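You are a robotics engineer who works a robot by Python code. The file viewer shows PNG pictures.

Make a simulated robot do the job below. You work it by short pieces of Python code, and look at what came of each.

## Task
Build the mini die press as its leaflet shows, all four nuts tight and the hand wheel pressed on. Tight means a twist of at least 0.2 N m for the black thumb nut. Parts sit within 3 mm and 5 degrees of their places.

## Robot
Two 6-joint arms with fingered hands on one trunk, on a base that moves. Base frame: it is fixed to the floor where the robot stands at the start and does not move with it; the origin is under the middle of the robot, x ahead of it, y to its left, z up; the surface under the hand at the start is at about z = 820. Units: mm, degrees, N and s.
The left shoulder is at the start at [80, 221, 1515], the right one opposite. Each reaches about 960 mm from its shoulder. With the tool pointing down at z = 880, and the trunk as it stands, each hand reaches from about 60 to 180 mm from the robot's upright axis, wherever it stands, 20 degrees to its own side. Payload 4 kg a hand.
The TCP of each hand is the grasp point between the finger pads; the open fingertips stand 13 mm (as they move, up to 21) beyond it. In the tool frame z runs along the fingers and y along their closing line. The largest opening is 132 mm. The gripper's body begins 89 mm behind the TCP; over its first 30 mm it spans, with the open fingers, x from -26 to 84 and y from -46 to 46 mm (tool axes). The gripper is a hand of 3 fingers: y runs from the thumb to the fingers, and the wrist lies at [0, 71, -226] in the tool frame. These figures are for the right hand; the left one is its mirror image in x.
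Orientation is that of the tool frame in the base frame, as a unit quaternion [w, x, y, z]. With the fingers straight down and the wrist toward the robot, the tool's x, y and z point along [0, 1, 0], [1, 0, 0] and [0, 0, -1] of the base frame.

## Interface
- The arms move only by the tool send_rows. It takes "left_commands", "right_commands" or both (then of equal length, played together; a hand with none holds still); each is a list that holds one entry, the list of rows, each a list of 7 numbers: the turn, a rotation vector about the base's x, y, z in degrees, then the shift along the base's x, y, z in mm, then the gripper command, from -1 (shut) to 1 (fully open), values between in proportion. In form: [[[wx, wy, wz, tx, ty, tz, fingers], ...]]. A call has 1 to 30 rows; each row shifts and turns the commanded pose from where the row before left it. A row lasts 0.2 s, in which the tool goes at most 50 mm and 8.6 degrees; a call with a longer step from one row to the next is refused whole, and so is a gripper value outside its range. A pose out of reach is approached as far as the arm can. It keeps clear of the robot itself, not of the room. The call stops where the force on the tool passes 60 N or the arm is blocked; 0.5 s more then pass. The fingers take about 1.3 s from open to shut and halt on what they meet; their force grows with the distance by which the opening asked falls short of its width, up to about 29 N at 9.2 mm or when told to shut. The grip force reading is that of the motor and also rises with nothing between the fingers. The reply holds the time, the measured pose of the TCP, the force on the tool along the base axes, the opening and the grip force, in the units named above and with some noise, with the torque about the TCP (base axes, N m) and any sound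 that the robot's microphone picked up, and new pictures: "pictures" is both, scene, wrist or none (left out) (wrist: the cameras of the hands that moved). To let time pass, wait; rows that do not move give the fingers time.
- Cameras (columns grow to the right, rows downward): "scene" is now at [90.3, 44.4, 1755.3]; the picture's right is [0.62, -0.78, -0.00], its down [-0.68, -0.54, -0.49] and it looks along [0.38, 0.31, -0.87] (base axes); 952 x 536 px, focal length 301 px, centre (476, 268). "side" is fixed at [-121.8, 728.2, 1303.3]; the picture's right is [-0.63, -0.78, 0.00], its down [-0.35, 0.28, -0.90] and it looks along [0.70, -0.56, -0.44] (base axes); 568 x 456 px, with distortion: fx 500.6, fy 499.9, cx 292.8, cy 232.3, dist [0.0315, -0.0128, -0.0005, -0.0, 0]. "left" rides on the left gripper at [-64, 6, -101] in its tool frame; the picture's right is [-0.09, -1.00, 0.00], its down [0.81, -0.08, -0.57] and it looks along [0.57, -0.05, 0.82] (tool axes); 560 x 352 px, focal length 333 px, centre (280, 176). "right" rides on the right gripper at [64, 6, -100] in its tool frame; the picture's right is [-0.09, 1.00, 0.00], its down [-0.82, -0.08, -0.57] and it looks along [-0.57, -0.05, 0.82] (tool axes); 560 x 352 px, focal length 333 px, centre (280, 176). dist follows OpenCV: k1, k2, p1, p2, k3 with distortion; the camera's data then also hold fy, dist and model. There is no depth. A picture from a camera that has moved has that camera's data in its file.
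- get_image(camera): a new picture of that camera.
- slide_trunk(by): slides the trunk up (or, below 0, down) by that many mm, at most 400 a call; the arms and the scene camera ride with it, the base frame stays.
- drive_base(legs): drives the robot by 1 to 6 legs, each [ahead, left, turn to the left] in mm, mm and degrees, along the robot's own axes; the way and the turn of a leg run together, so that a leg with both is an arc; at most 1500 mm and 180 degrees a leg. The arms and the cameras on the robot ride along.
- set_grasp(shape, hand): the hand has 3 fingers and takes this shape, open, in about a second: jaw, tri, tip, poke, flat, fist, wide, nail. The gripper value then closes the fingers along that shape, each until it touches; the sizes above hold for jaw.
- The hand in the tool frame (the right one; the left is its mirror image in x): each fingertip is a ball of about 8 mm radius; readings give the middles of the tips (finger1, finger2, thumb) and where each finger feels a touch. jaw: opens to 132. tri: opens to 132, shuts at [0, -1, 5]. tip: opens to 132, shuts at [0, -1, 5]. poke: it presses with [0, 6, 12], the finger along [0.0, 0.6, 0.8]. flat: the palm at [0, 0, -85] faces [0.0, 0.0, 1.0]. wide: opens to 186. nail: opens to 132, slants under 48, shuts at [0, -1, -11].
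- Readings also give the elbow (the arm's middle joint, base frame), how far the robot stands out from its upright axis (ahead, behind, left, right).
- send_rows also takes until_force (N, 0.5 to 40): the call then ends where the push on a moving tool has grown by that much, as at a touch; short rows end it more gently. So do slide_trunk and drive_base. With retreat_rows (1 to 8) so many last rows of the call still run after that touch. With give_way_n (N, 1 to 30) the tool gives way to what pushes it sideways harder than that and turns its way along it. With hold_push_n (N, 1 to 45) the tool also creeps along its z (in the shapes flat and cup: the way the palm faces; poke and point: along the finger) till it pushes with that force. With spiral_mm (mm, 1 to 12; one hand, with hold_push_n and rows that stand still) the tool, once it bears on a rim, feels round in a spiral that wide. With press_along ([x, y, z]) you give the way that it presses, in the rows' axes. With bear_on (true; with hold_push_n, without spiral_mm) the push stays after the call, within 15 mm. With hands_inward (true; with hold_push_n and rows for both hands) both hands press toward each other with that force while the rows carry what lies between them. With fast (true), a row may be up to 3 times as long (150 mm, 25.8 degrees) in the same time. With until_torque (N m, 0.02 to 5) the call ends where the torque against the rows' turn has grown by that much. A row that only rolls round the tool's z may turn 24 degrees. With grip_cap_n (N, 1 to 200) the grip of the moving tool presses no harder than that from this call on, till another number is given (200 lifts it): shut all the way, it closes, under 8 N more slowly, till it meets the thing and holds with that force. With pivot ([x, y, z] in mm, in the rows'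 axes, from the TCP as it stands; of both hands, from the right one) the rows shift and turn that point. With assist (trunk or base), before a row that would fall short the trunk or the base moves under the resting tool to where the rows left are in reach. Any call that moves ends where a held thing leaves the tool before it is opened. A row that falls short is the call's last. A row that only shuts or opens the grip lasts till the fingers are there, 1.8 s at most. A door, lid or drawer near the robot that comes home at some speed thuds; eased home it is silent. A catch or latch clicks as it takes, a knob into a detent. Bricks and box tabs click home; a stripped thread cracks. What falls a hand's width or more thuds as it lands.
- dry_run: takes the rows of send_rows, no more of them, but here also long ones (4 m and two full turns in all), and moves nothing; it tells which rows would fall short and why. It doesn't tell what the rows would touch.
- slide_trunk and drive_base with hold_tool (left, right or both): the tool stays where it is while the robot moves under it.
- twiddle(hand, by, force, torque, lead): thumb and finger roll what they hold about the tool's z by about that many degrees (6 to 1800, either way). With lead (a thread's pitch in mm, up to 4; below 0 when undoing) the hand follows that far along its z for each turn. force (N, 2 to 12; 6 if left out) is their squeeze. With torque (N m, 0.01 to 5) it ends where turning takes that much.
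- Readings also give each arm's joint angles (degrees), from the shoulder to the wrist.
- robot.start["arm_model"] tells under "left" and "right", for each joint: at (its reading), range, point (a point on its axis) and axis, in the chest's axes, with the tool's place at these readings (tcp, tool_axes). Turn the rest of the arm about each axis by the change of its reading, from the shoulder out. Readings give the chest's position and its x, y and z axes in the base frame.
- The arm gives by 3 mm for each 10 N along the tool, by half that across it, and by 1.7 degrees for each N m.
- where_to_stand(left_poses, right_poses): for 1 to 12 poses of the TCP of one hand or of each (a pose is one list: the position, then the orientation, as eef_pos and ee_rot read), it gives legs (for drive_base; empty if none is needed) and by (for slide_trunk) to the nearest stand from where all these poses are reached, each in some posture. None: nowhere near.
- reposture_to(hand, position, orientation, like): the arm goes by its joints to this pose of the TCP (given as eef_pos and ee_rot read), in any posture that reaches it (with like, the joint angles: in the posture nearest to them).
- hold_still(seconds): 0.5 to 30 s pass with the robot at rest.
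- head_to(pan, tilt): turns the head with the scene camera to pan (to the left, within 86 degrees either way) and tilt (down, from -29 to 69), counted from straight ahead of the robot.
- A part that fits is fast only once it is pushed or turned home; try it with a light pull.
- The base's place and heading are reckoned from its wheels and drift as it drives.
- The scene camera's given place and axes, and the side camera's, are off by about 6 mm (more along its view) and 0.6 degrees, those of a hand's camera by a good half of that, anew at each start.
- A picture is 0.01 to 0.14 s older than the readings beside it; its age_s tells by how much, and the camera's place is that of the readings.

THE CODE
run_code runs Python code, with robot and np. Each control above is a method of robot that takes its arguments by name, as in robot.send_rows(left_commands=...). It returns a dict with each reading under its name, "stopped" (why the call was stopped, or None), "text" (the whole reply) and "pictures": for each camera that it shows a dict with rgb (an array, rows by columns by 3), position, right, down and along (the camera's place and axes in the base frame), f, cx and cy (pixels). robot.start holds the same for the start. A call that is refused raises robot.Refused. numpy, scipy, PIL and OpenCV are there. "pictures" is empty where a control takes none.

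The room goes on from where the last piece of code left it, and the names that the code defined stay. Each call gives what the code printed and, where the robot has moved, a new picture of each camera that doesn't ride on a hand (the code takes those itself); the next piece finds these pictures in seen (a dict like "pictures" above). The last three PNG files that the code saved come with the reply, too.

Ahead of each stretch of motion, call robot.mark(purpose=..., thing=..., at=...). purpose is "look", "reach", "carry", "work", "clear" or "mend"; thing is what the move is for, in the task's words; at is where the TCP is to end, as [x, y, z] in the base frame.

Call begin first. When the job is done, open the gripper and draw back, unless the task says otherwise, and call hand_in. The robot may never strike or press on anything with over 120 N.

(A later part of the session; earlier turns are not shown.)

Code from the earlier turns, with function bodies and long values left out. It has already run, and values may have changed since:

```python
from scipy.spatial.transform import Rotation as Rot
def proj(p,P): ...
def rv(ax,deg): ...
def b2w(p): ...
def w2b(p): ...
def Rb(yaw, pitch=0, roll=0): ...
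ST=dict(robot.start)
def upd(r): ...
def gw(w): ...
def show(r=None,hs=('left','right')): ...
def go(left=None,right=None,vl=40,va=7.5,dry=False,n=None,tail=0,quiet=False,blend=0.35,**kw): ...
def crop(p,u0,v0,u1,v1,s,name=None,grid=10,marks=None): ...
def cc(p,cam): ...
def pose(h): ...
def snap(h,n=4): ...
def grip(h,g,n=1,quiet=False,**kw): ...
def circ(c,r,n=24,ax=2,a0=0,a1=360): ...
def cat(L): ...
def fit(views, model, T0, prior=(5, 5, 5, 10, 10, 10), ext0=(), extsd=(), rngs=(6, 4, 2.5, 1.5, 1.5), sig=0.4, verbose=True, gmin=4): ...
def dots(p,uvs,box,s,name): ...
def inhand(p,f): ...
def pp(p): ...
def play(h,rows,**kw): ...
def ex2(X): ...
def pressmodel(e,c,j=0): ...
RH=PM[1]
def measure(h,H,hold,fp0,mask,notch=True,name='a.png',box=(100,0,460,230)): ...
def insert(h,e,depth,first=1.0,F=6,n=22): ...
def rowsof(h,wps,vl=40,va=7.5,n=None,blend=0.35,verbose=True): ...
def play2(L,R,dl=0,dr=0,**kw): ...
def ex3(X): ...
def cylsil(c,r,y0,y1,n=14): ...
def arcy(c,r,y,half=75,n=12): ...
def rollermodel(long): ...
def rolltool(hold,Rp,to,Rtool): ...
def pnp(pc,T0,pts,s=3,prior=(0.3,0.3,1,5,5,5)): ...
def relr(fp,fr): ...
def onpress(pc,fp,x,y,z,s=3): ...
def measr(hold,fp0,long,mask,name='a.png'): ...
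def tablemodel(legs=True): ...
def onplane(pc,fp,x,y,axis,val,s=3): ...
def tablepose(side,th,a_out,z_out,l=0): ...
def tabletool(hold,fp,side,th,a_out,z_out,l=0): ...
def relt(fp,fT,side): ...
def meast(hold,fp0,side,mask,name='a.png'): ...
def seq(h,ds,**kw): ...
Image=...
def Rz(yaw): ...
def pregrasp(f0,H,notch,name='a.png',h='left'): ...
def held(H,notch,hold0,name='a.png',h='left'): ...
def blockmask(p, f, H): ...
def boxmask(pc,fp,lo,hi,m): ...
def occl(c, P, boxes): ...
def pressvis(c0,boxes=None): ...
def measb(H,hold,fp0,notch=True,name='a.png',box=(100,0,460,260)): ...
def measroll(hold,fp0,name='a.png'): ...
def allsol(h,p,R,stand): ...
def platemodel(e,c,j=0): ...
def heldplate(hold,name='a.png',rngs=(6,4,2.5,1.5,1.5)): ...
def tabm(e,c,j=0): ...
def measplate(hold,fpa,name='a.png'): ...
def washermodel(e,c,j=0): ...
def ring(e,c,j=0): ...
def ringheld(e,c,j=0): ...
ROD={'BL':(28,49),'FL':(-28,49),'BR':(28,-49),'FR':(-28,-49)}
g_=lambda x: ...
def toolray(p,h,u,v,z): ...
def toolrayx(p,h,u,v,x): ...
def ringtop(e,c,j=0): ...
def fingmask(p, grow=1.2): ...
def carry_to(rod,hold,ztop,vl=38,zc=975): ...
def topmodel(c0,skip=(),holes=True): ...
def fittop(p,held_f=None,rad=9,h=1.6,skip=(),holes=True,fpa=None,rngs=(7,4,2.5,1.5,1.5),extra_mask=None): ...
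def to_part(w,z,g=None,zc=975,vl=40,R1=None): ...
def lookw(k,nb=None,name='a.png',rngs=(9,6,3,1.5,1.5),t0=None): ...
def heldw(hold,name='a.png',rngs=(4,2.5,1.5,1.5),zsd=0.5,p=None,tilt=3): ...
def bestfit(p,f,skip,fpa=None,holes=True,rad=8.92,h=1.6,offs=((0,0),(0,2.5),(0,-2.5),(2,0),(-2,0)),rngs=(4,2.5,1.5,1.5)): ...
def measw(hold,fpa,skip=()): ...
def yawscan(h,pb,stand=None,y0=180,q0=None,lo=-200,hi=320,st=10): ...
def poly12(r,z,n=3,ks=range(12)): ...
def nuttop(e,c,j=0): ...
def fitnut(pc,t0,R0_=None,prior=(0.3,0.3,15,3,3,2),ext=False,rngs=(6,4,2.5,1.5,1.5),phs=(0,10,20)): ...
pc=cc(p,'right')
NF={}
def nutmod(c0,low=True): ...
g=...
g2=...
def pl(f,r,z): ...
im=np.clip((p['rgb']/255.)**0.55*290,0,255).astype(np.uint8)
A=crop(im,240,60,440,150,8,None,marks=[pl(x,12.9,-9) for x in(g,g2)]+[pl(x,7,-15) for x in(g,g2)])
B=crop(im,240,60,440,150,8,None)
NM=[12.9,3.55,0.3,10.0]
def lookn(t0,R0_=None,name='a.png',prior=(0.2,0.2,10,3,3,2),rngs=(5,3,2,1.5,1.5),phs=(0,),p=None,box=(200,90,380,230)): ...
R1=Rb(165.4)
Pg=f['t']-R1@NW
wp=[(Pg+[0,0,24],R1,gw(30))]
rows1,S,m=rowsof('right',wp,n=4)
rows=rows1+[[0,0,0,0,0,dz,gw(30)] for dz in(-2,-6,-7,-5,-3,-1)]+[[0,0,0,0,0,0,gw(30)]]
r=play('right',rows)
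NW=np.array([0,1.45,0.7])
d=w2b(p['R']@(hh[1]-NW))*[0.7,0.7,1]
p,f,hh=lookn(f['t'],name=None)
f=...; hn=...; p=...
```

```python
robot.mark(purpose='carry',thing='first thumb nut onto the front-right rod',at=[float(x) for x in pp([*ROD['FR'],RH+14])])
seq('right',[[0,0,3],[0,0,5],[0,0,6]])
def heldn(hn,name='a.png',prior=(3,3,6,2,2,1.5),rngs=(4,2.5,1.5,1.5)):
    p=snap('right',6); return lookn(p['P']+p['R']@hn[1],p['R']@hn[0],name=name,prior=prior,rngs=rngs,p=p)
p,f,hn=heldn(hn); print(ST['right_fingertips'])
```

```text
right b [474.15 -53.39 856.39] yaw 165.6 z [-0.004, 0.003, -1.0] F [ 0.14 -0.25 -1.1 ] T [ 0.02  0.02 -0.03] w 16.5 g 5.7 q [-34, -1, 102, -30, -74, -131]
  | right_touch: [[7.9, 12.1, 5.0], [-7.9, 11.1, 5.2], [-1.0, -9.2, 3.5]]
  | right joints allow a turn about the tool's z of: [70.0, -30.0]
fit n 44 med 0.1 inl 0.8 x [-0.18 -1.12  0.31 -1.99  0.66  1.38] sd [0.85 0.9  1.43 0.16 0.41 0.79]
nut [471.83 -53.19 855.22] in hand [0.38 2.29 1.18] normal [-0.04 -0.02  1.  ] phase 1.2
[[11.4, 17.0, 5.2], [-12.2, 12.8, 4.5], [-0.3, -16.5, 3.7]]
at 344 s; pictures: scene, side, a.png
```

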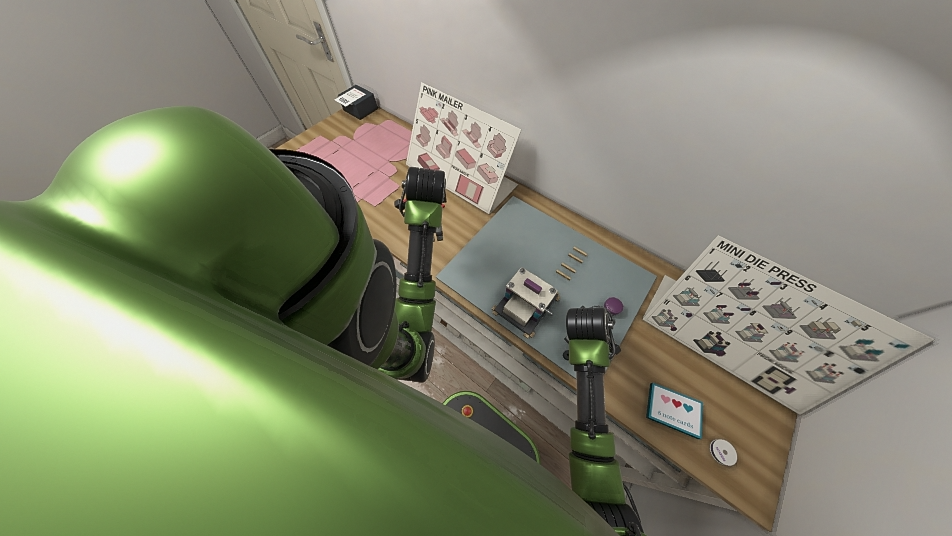

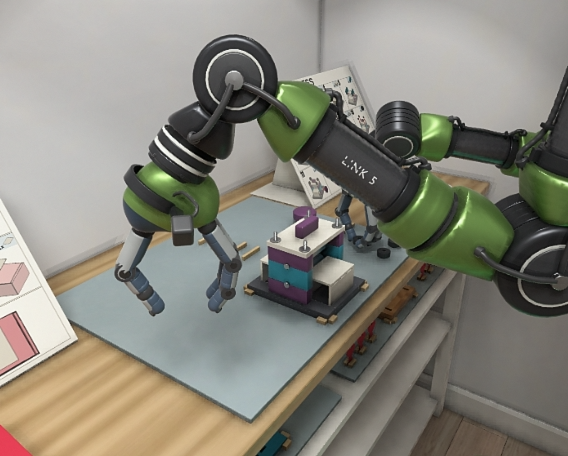

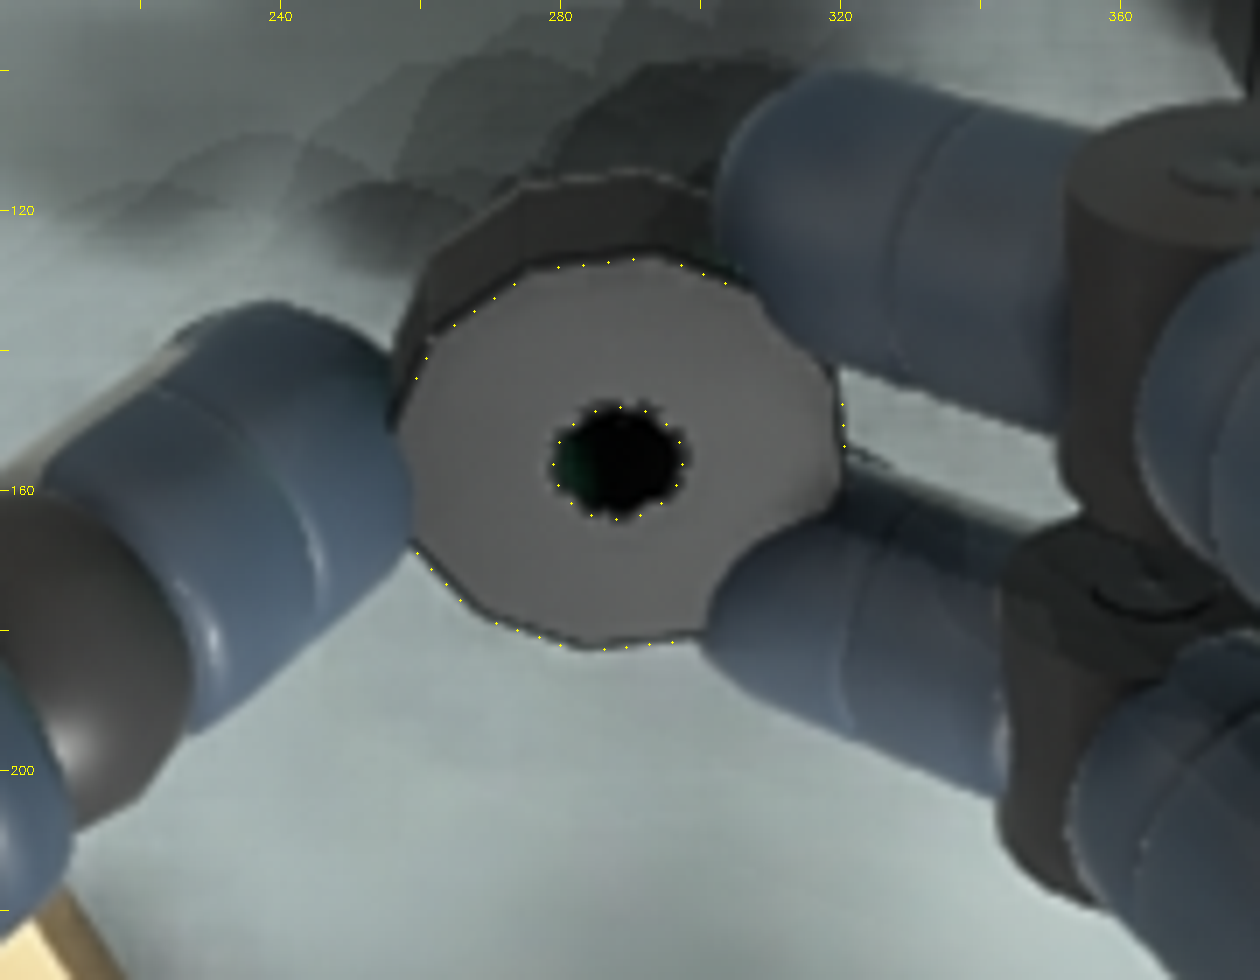

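```python
NH=14.5
def carry_nut(rod,hn,yaw,gap=5,vl=38,lev=0.5):
    R1=Rb(yaw); n=R1@hn[0][:,2]; ax=np.cross(n,[0,0,1]); R1=Rot.from_rotvec(ax*lev).as_matrix()@R1
    Pt=pp([*ROD[rod],RH+NH+gap])-R1@hn[1]; P,R=pose('right'); b=w2b(P); t=w2b(Pt)
    zc=t[2]+(6 if rod[1]=='R' else 14)
    u=(t-b)[:2]; L=np.linalg.norm(u); u/=L; s1=(25-b[1])/u[1]
    wp=[(P+[0,0,12],R),(b2w([*(b[:2]+u*max(s1-10,5)),zc]),R1),(b2w([*(t[:2]-u*12),zc]),R1),(Pt,R1)]
    rows,S,m=rowsof('right',wp,vl=vl); print([w2b(s[0]).round().tolist() for s in S]); assert m>2
    return go(right=wp,vl=vl,tail=1)
def measn(hn,skip=('BL','FL','BR','FR'),prior=(2,2,4,2,2,0.7)):
    p,f,hh=heldn(hn,None,prior=prior); fp=bestfit(p,f,skip,rad=13,h=15,holes=False)
    t=fp['R'].T@(f['t']-fp['t']); n=fp['R'].T@f['R'][:,2]; print('nut top in press',t,'bottom',t-n*NH)
    dots(p,fp['uv']+f['uv'],(100,0,500,352),3.4,'a.png')
    return p,fp,f,hh,t
carry_nut('FR',hn,192)
p,fp,f,hn,t=measn(hn,skip=('FR',))
```

```text
right 8 min margin 16 q [ -46.   10.  109.  -21.  -86. -151.]
[[474.0, -53.0, 856.0], [474.0, -52.0, 870.0], [472.0, -36.0, 896.0], [469.0, -20.0, 922.0], [467.0, -4.0, 948.0], [465.0, 13.0, 973.0], [461.0, 41.0, 979.0], [458.0, 64.0, 977.0], [457.0, 72.0, 973.0]]
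right b [457.96  73.88 974.59] yaw -168.2 z [-0.015, -0.013, -1.0] F [ 0.26 -0.18 -0.4 ] T [-0.01 -0.02  0.  ] w 16.1 g 5.6 q [-46, 11, 109, -21, -86, -151]
  | right_touch: [[8.6, 12.0, 5.1], [-7.5, 10.3, 5.0], [-1.3, -9.0, 4.3]]
  | right joints allow a turn about the tool's z of: [60.0, -20.0]
fit n 44 med 0.13 inl 0.89 x [-0.46  0.07  0.58  0.03  0.03  0.01] sd [0.68 0.76 1.43 0.1  0.27 0.49]
nut [455.79  73.07 973.47] in hand [0.35 2.27 1.16] normal [-0.02 -0.01  1.  ] phase 28.0
fit n 110 med 0.22 inl 0.87 x [-0.06 -0.05  0.03 -0.42 -1.26 -0.35] sd [0.1  0.14 0.09 0.22 0.28 0.18]
press [481.98 121.24 841.65]
nut top in press [-26.09 -48.3  131.79] bottom [-25.8  -48.14 117.3 ]
at 346 s; pictures: scene, side, a.png
```

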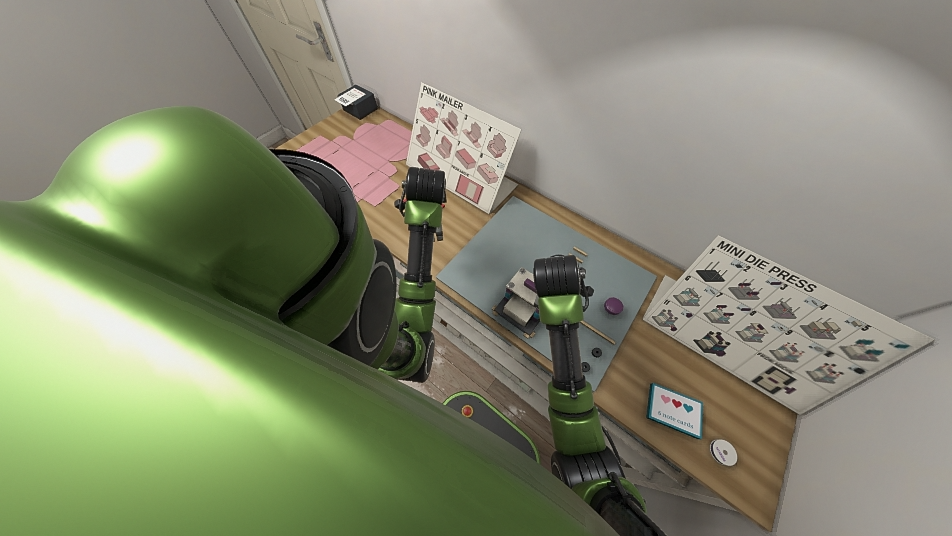

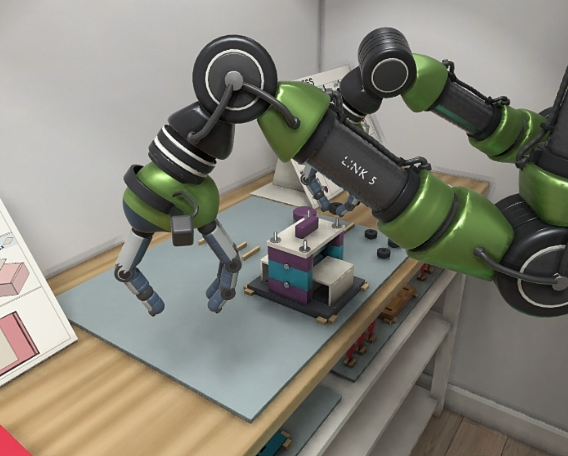

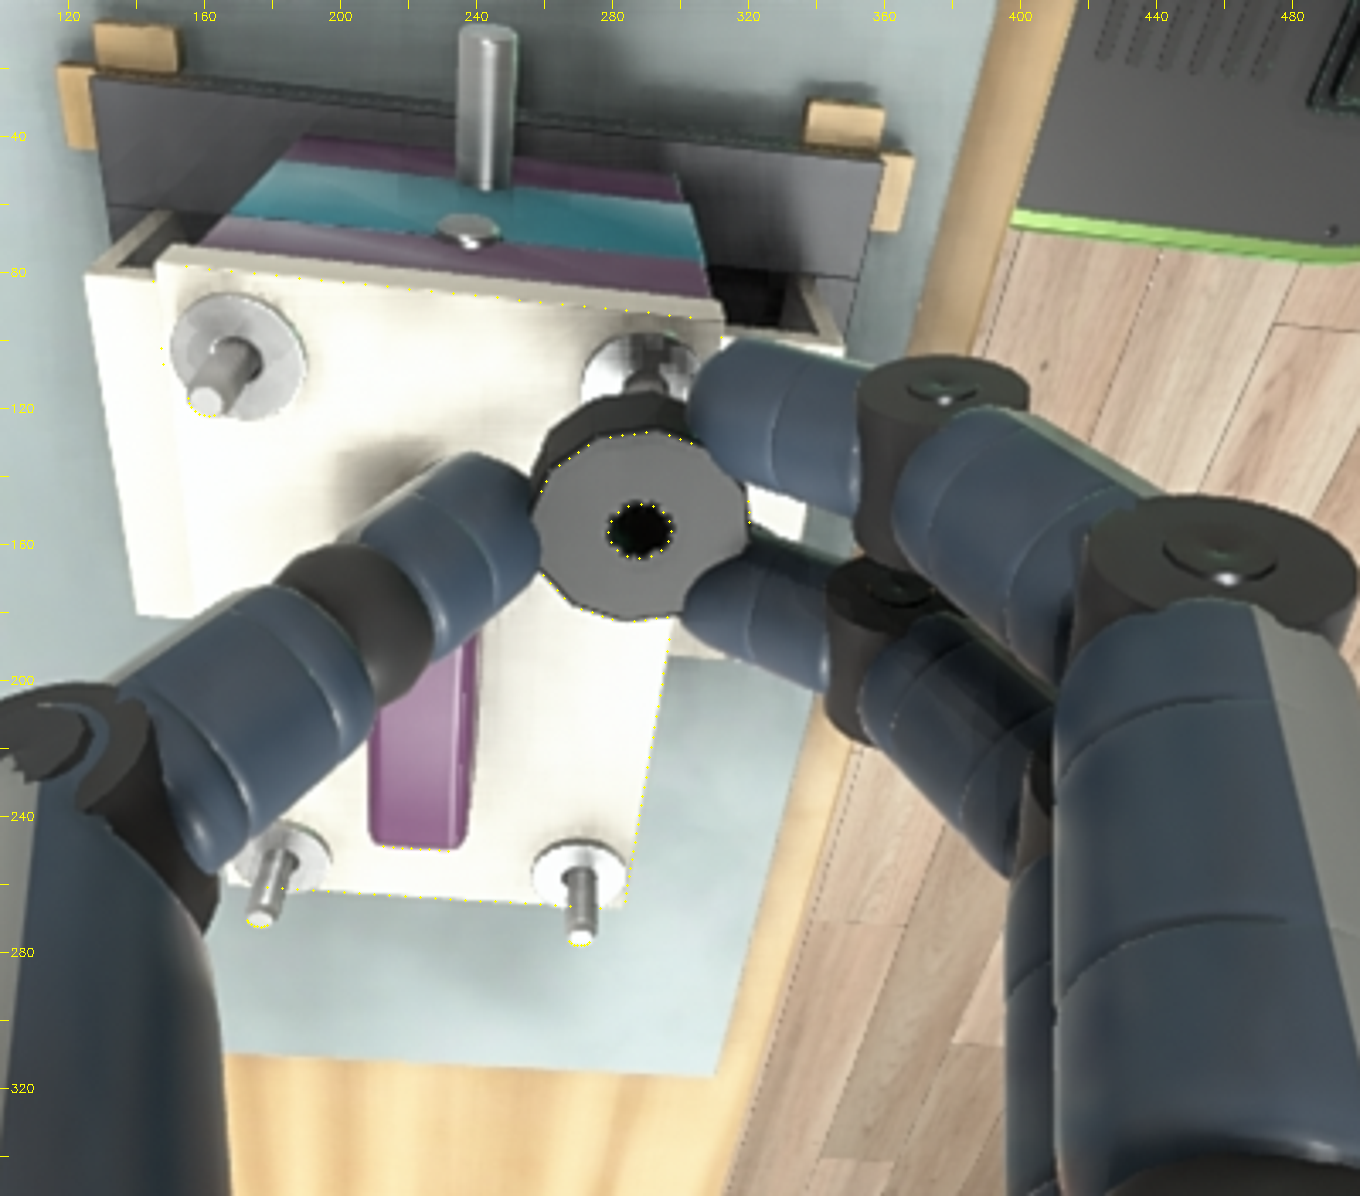

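```python
seq('right',[[-0.7,-0.2,-1.7],[-0.7,-0.2,-1.7],[0,0,-1.2]],until_force=2.5)
p,fp,f,hn,t=measn(hn,skip=('FR',))
```

```text
right b [454.29  71.38 969.56] yaw -168.3 z [-0.015, -0.012, -1.0] F [-1.33  0.08 -0.6 ] T [ 0.04 -0.01  0.02] w 15.5 g 3.7 q [-46, 10, 109, -21, -85, -151]
  | right_touch: [[7.6, 11.9, 5.2], -, [-1.7, -11.3, 4.0]]
  | right joints allow a turn about the tool's z of: [60.0, -20.0]
fit n 44 med 0.17 inl 0.84 x [ 0.17  0.88 -0.78  0.58  0.3  -0.7 ] sd [0.82 0.89 1.46 0.12 0.38 0.7 ]
nut [452.51  71.11 967.76] in hand [-0.12  1.77  1.83] normal [-0.01 -0.01  1.  ] phase 27.1
fit n 114 med 0.21 inl 0.86 x [-0.01 -0.06 -0.03 -0.22 -1.84  0.71] sd [0.09 0.14 0.09 0.22 0.26 0.17]
press [482.18 120.66 842.71]
nut top in press [-29.52 -49.59 125.07] bottom [-29.44 -49.49 110.57]
at 347 s; pictures: scene, side, a.png
```

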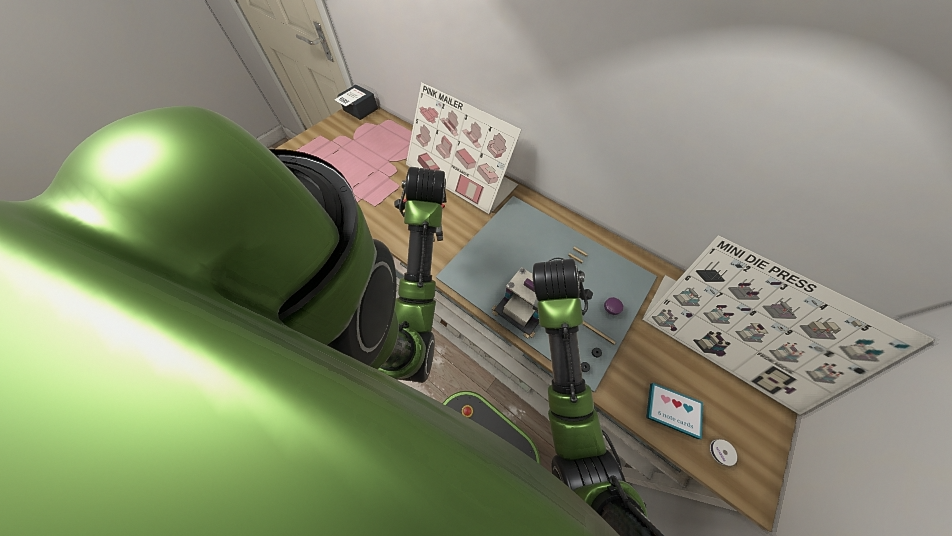

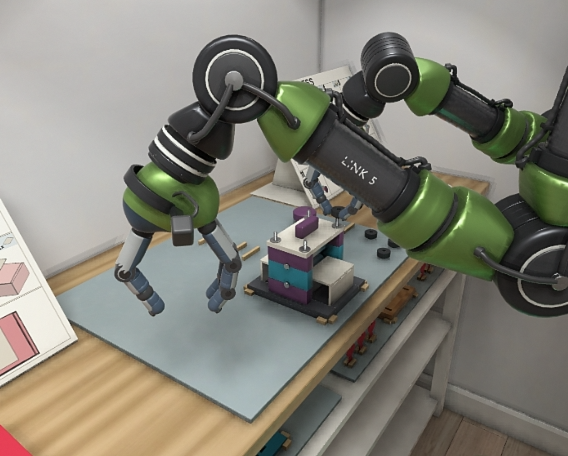

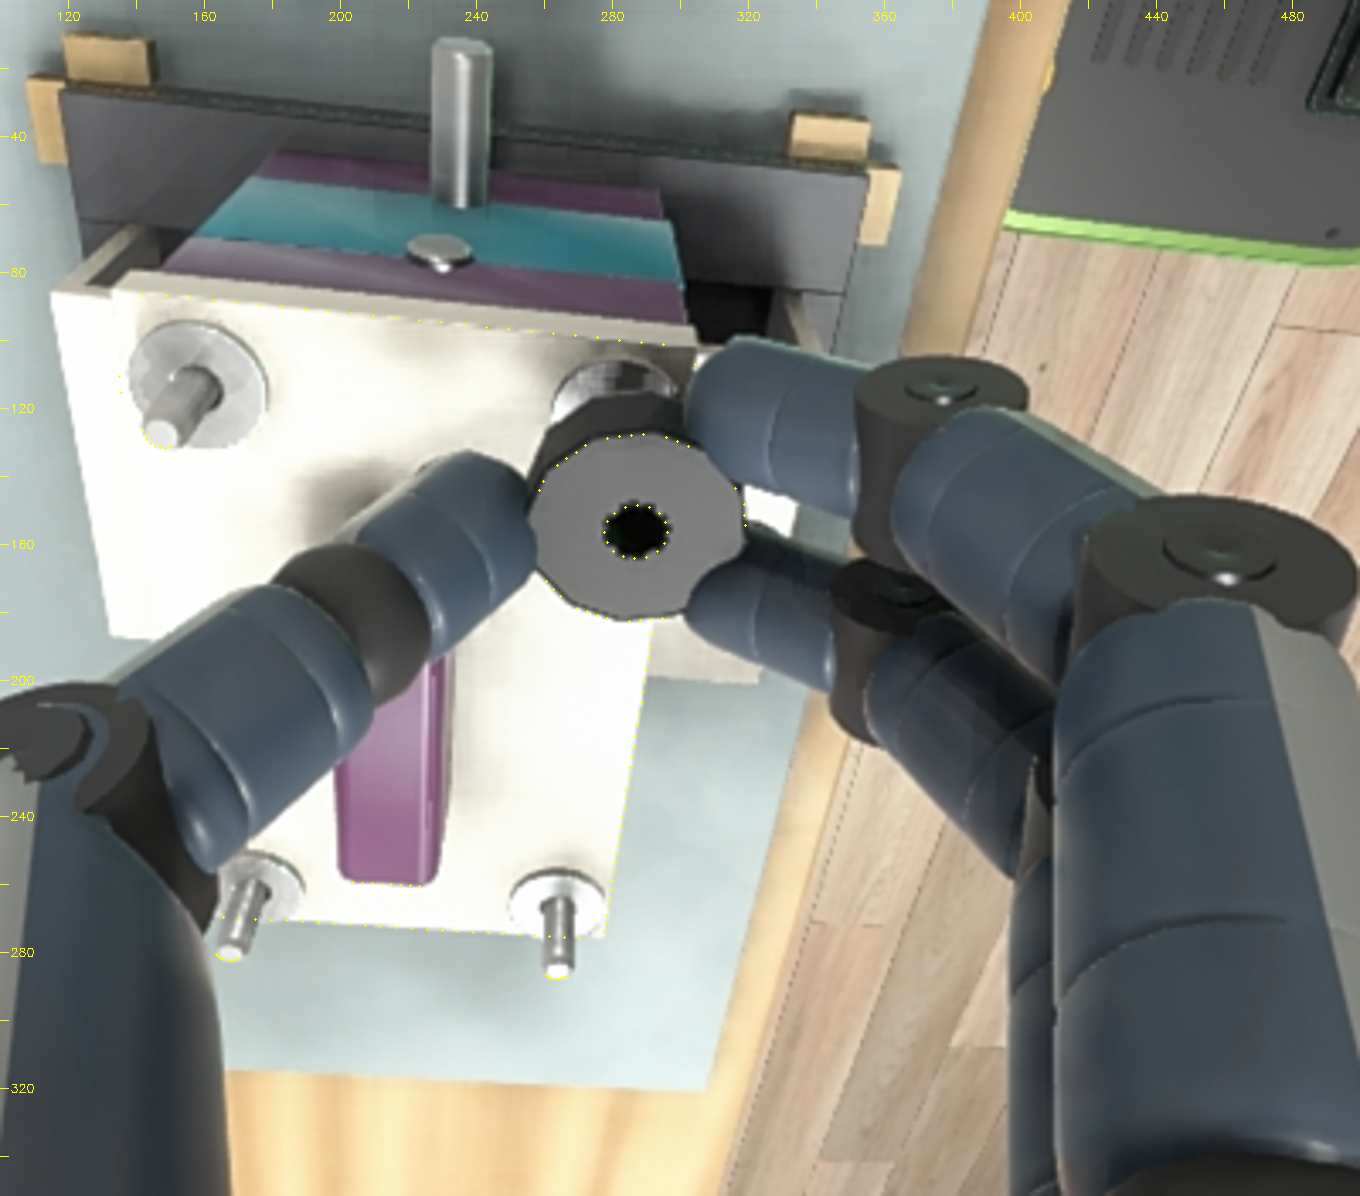

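```python
seq('right',[[0.55,0.15,0.15],[0.55,0.15,0.15]],until_force=2.5)
p,fp,f,hn,t=measn(hn,skip=('FR',)); print(ST['right_fingertips'])
```

```text
right b [455.11  71.7  968.28] yaw -168.2 z [-0.016, -0.012, -1.0] F [-0.64  0.29 -0.2 ] T [ 0.03 -0.01 -0.03] w 17.0 g 4.0 q [-46, 10, 108, -21, -85, -151]
  | right_touch: [[8.1, 11.6, 5.9], -, [-0.7, -9.5, 3.7]]
  | right joints allow a turn about the tool's z of: [60.0, -20.0]
fit n 46 med 0.15 inl 0.91 x [ 0.32 -0.85 -0.07  0.3  -0.15 -0.06] sd [0.69 0.8  1.37 0.11 0.28 0.51]
nut [453.66  71.43 966.42] in hand [-0.05  1.44  1.89] normal [-0.02 -0.02  1.  ] phase 27.1
fit n 112 med 0.2 inl 0.84 x [-0.05 -0.1  -0.02 -1.06 -1.64  0.15] sd [0.1  0.16 0.11 0.24 0.29 0.19]
press [481.34 120.86 842.15]
nut top in press [-27.45 -49.56 124.27] bottom [-27.24 -49.27 109.78]
[[12.3, 16.4, 5.1], [-11.7, 13.4, 5.2], [-0.3, -17.6, 4.8]]
at 348 s; pictures: scene, side, a.png
```

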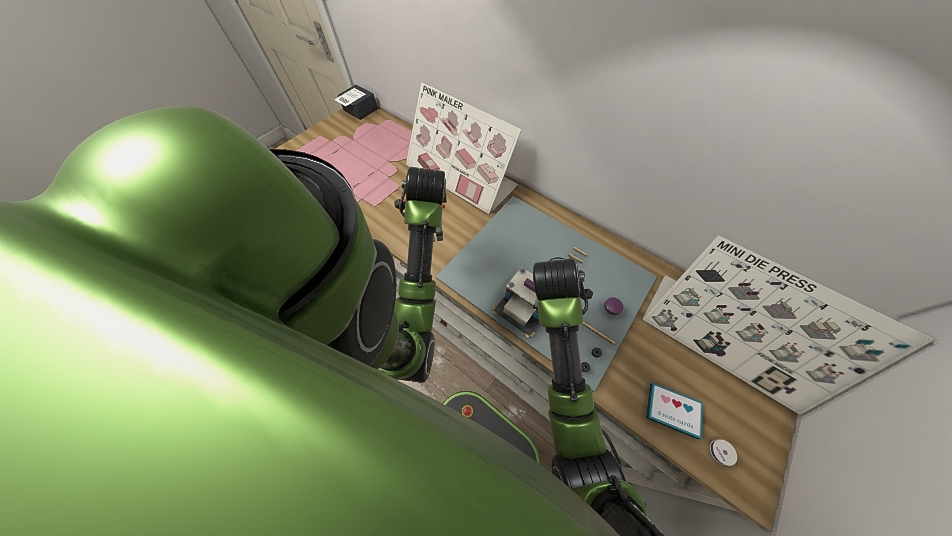

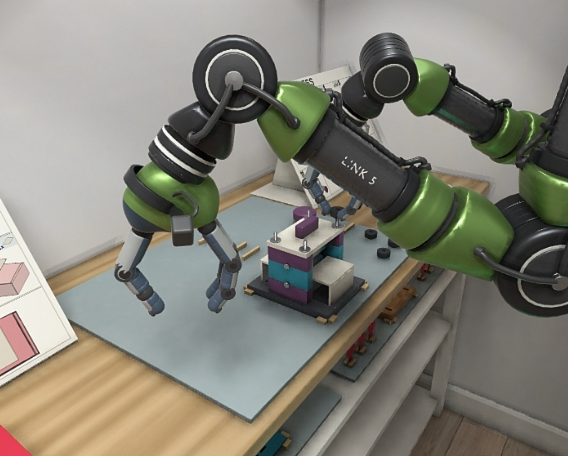

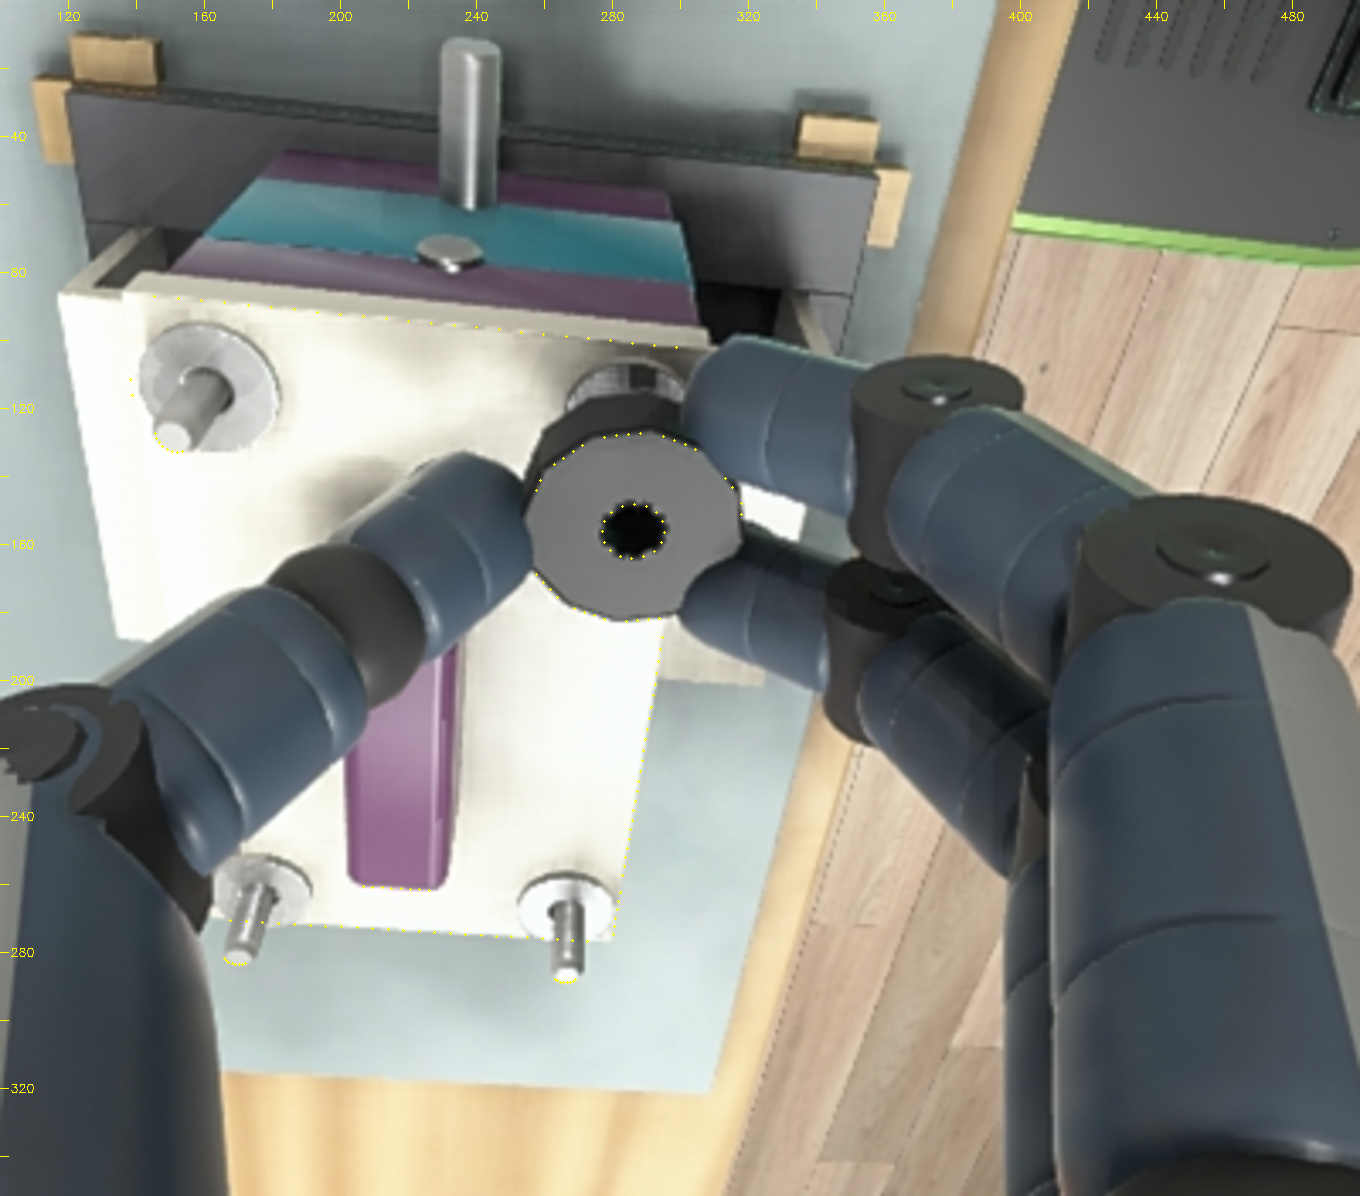

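```python
seq('right',[[-0.2,0.1,-0.6]]+[[0,0,-0.6]]*11,until_force=2.5)
p,fp,f,hn,t=measn(hn,skip=('FR',)); print(ST['right_fingertips'])
```

```text
right b [456.69  71.16 959.06] yaw -168.1 z [-0.015, -0.014, -1.0] F [0.03 0.82 0.  ] T [-0.02  0.03  0.01] w 16.2 g 5.4 q [-46, 10, 108, -21, -84, -150]
  | right_touch: [[7.8, 12.1, 5.2], [-8.9, 9.7, 4.2], [-1.1, -10.7, 3.7]]
  | right joints allow a turn about the tool's z of: [60.0, -20.0]
fit n 47 med 0.15 inl 0.87 x [ 3.31  0.32  0.04  0.03  0.16 -0.18] sd [0.86 0.89 1.37 0.12 0.31 0.59]
nut [455.2   71.04 957.02] in hand [-0.22  1.45  2.07] normal [ 0.01 -0.07  1.  ] phase 27.3
fit n 114 med 0.23 inl 0.83 x [-0.27 -0.09 -0.08  2.1  -0.82 -2.05] sd [0.11 0.16 0.1  0.25 0.33 0.2 ]
press [482.5  119.18 839.95]
nut top in press [-27.06 -48.74 116.87] bottom [-27.29 -47.72 102.41]
[[12.3, 16.4, 5.1], [-12.3, 13.0, 3.6], [-0.2, -17.1, 4.1]]
at 351 s; pictures: scene, side, a.png
```

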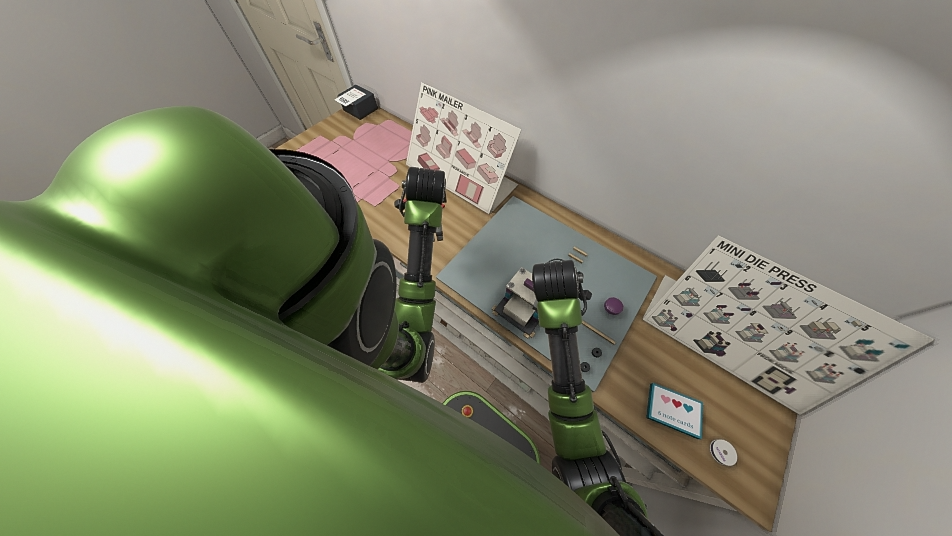

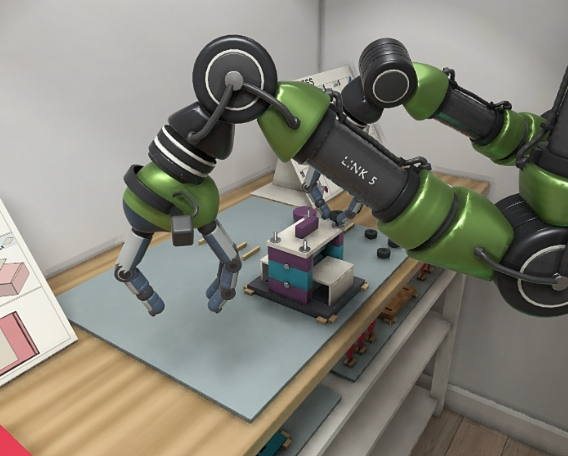

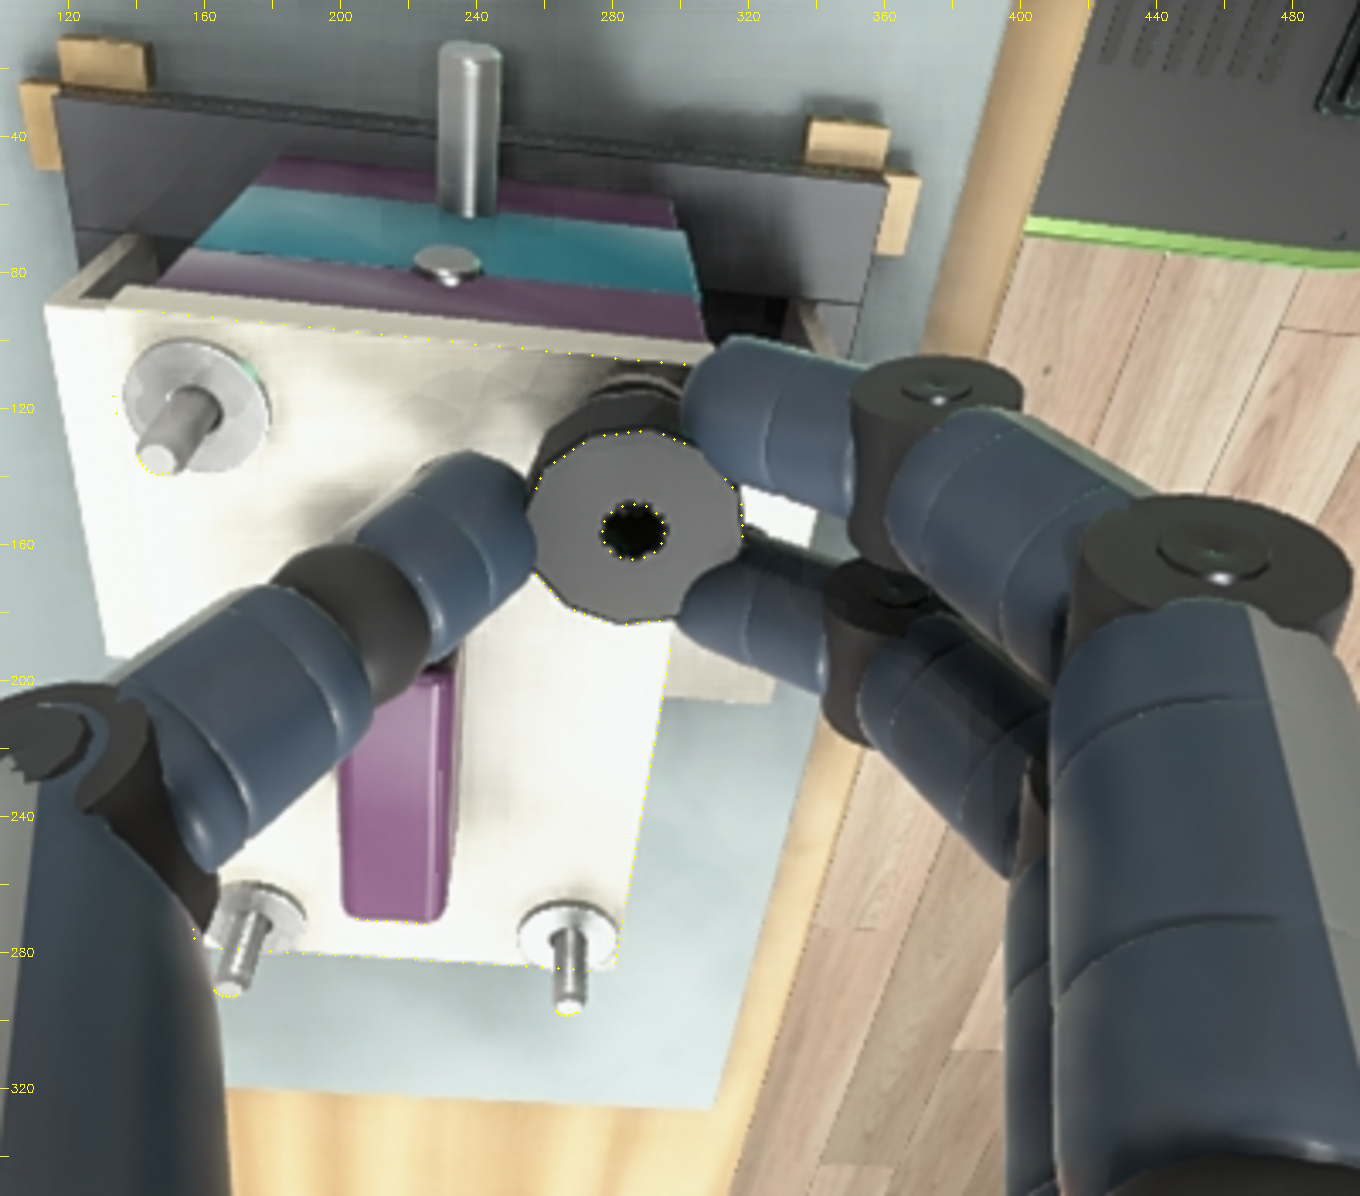

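```python
seq('right',[[-0.2,0.1,-0.6]]+[[0,0,-0.6]]*10,until_force=2.5)
p,fp,f,hn,t=measn(hn,skip=('FR',)); print(ST['right_fingertips'])
```

```text
STOPPED: stopped in row 10 (right hand): the force on the tool changed by as much as was asked; the commanded pose now lies on the row's line, as far along as the tool got
right b [456.71  72.33 956.74] yaw -168.2 z [-0.016, -0.012, -1.0] F [-1.61  1.62 -1.4 ] T [-0.   -0.04  0.01] w 16.5 g 5.4 q [-46, 9, 107, -21, -83, -150]
  | right_touch: [[8.2, 11.0, 4.8], [-8.5, 10.8, 3.7], [-1.7, -9.3, 4.0]]
  | right joints allow a turn about the tool's z of: [60.0, -20.0]
  | stopped in row 10 (right hand): the force on the tool changed by as much as was asked; the commanded pose now lies on the row's line, as far along as the tool got
fit n 47 med 0.15 inl 0.94 x [-2.85 -0.36  0.76 -0.39  0.33  0.31] sd [0.82 0.84 1.46 0.12 0.29 0.63]
nut [454.73  72.32 955.02] in hand [-0.41  1.92  1.75] normal [-0.01 -0.03  1.  ] phase 27.9
fit n 116 med 0.26 inl 0.75 x [-0.04 -0.04 -0.03  0.33 -1.86 -0.19] sd [0.09 0.13 0.1  0.21 0.3  0.19]
press [482.73 120.64 841.81]
nut top in press [-27.9  -48.42 113.19] bottom [-27.71 -48.04  98.7 ]
[[12.3, 16.4, 5.1], [-12.3, 13.0, 3.6], [-0.2, -17.1, 4.1]]
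at 354 s; pictures: scene, side, a.png
```

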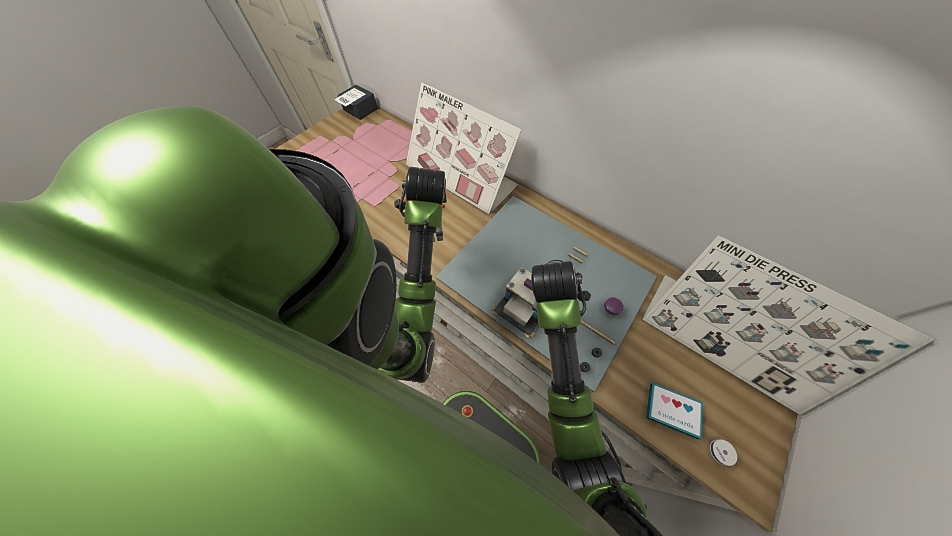

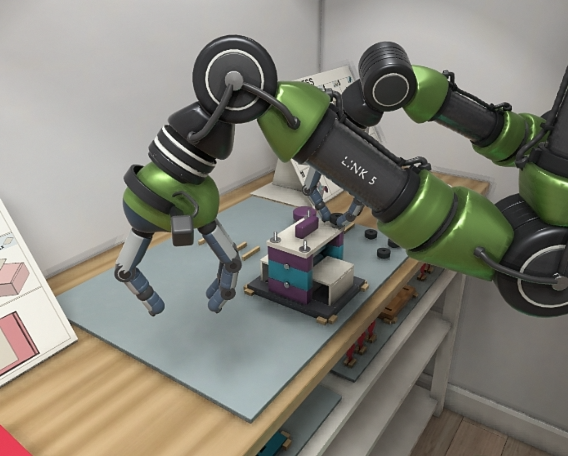

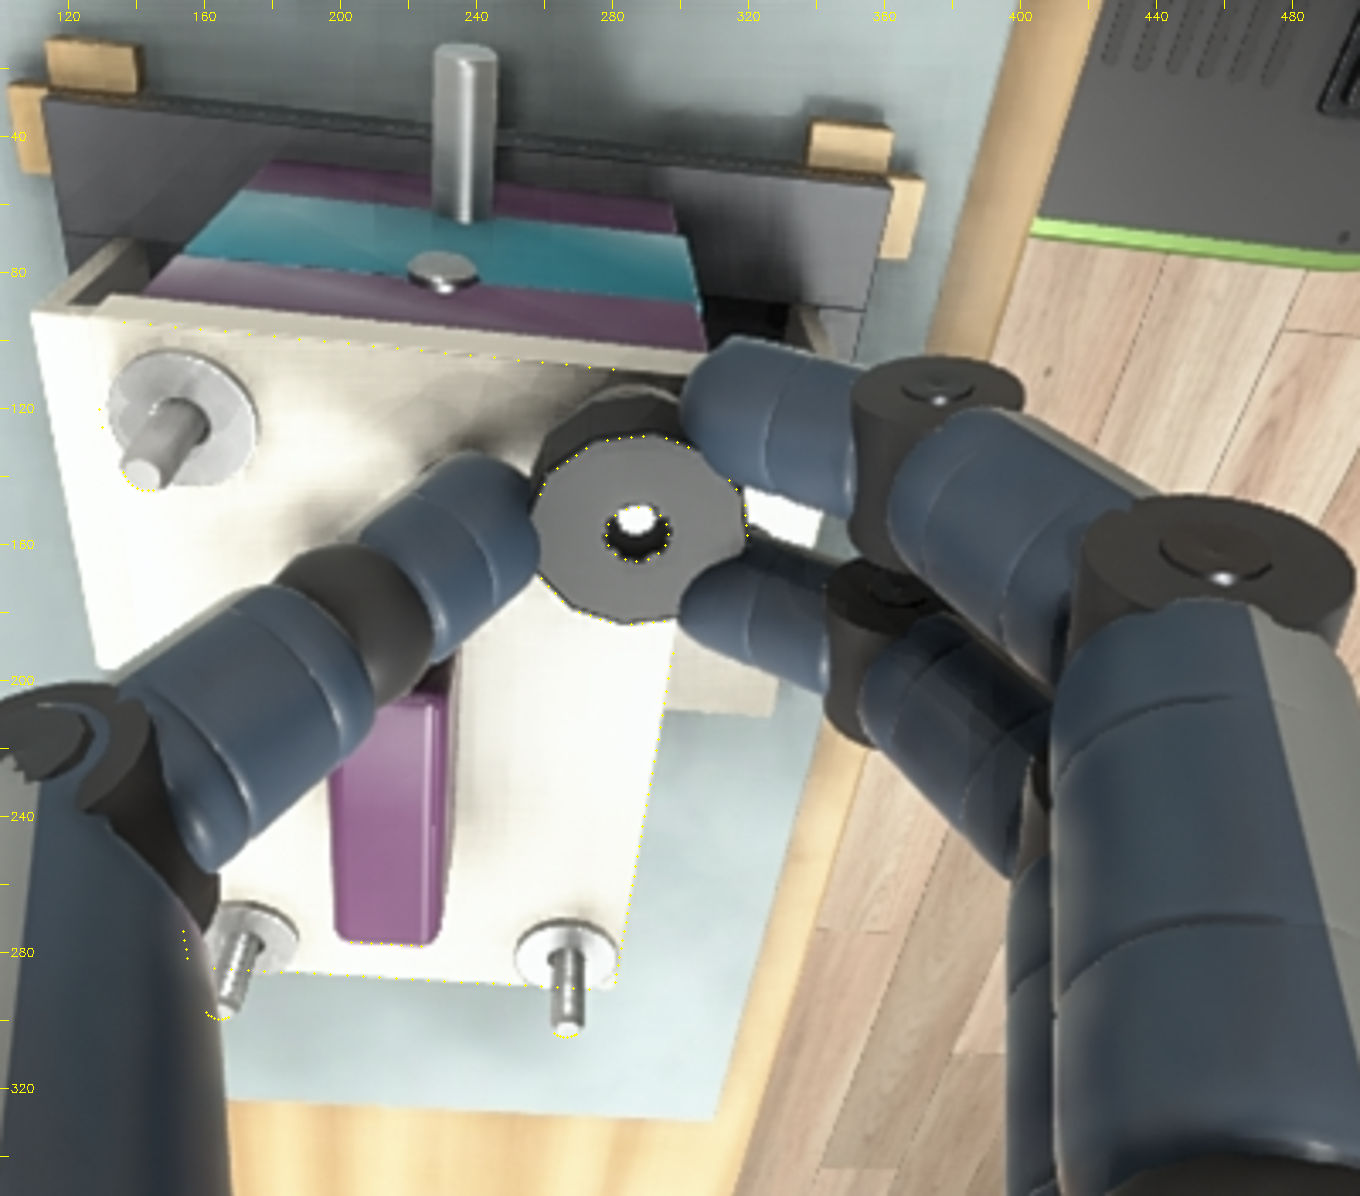

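```python
robot.mark(purpose='work',thing='first thumb nut',at=[float(x) for x in pose('right')[0]-[0,0,3]])
r=upd(robot.twiddle(hand='right',by=360,lead=1,force=6,torque=0.15)); print(r['text'])
show(r,['right'])
p=snap('right'); crop(p,200,80,400,220,7,'a.png');
```

```text
clock: 427.0
left_eef_pos: [300.7, 535.2, 998.3]
left_ee_rot: [0.002, 0.975, -0.222, -0.004]
left_force: [-0.1, 0.1, 0.4]
left_mean force: [0.04, 0.11, -0.02]
left_torque: [-0.01, -0.03, 0.03]
left_gripper_width: 45.7
left_grasp_force: 0.1
left_shape: jaw
left_fingertips: [[-11.9, 30.1, 4.7], [12.6, 30.8, 5.1], [-0.1, -30.8, 4.1]]
left_joint angles: [31.3, 0.9, 0.0, 125.1, -11.1, -87.7, -166.4]
left_elbow: [69.4, 249.4, 1056.6]
right_eef_pos: [417.2, 194.3, 955.4]
right_ee_rot: [-0.008, -0.634, 0.773, -0.004]
right_force: [0.3, 0.4, 0.0]
right_mean force: [0.42, 0.22, -0.36]
right_torque: [0.0, -0.03, 0.04]
right_gripper_width: 21.8
right_grasp_force: 0.0
right_shape: tip
right_fingertips: [[12.3, 20.1, 5.6], [-12.3, 20.2, 5.2], [0.2, -21.6, 4.9]]
right_joint angles: [-49.8, 14.5, 0.0, 99.8, -39.7, -101.2, -116.0]
right_elbow: [209.4, -88.8, 1078.5]
trunk travel left (down, up): [-682.0, 158.0]
robot x, y, heading: [19.8, -18.0, 15.8]
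stands out: [500.0, 290.0, 515.0, 320.0]
chest position: [22.9, -13.4, 1430.3]
chest axes: [[0.962, 0.2732, -0.0017], [-0.2732, 0.962, -0.0012], [0.0013, 0.0016, 1.0]]
head pan, tilt: [38.7, 60.6]
fingers rolled: 282.0
strokes: 11
right b [456.11  70.47 956.18] yaw 152.4 z [-0.012, -0.011, -1.0] F [0.4 0.3 0. ] T [-0.01 -0.03  0.04] w 21.8 g 0.0 q [-50, 14, 100, -40, -101, -116]
at 427 s; pictures: scene, side, a.png
```

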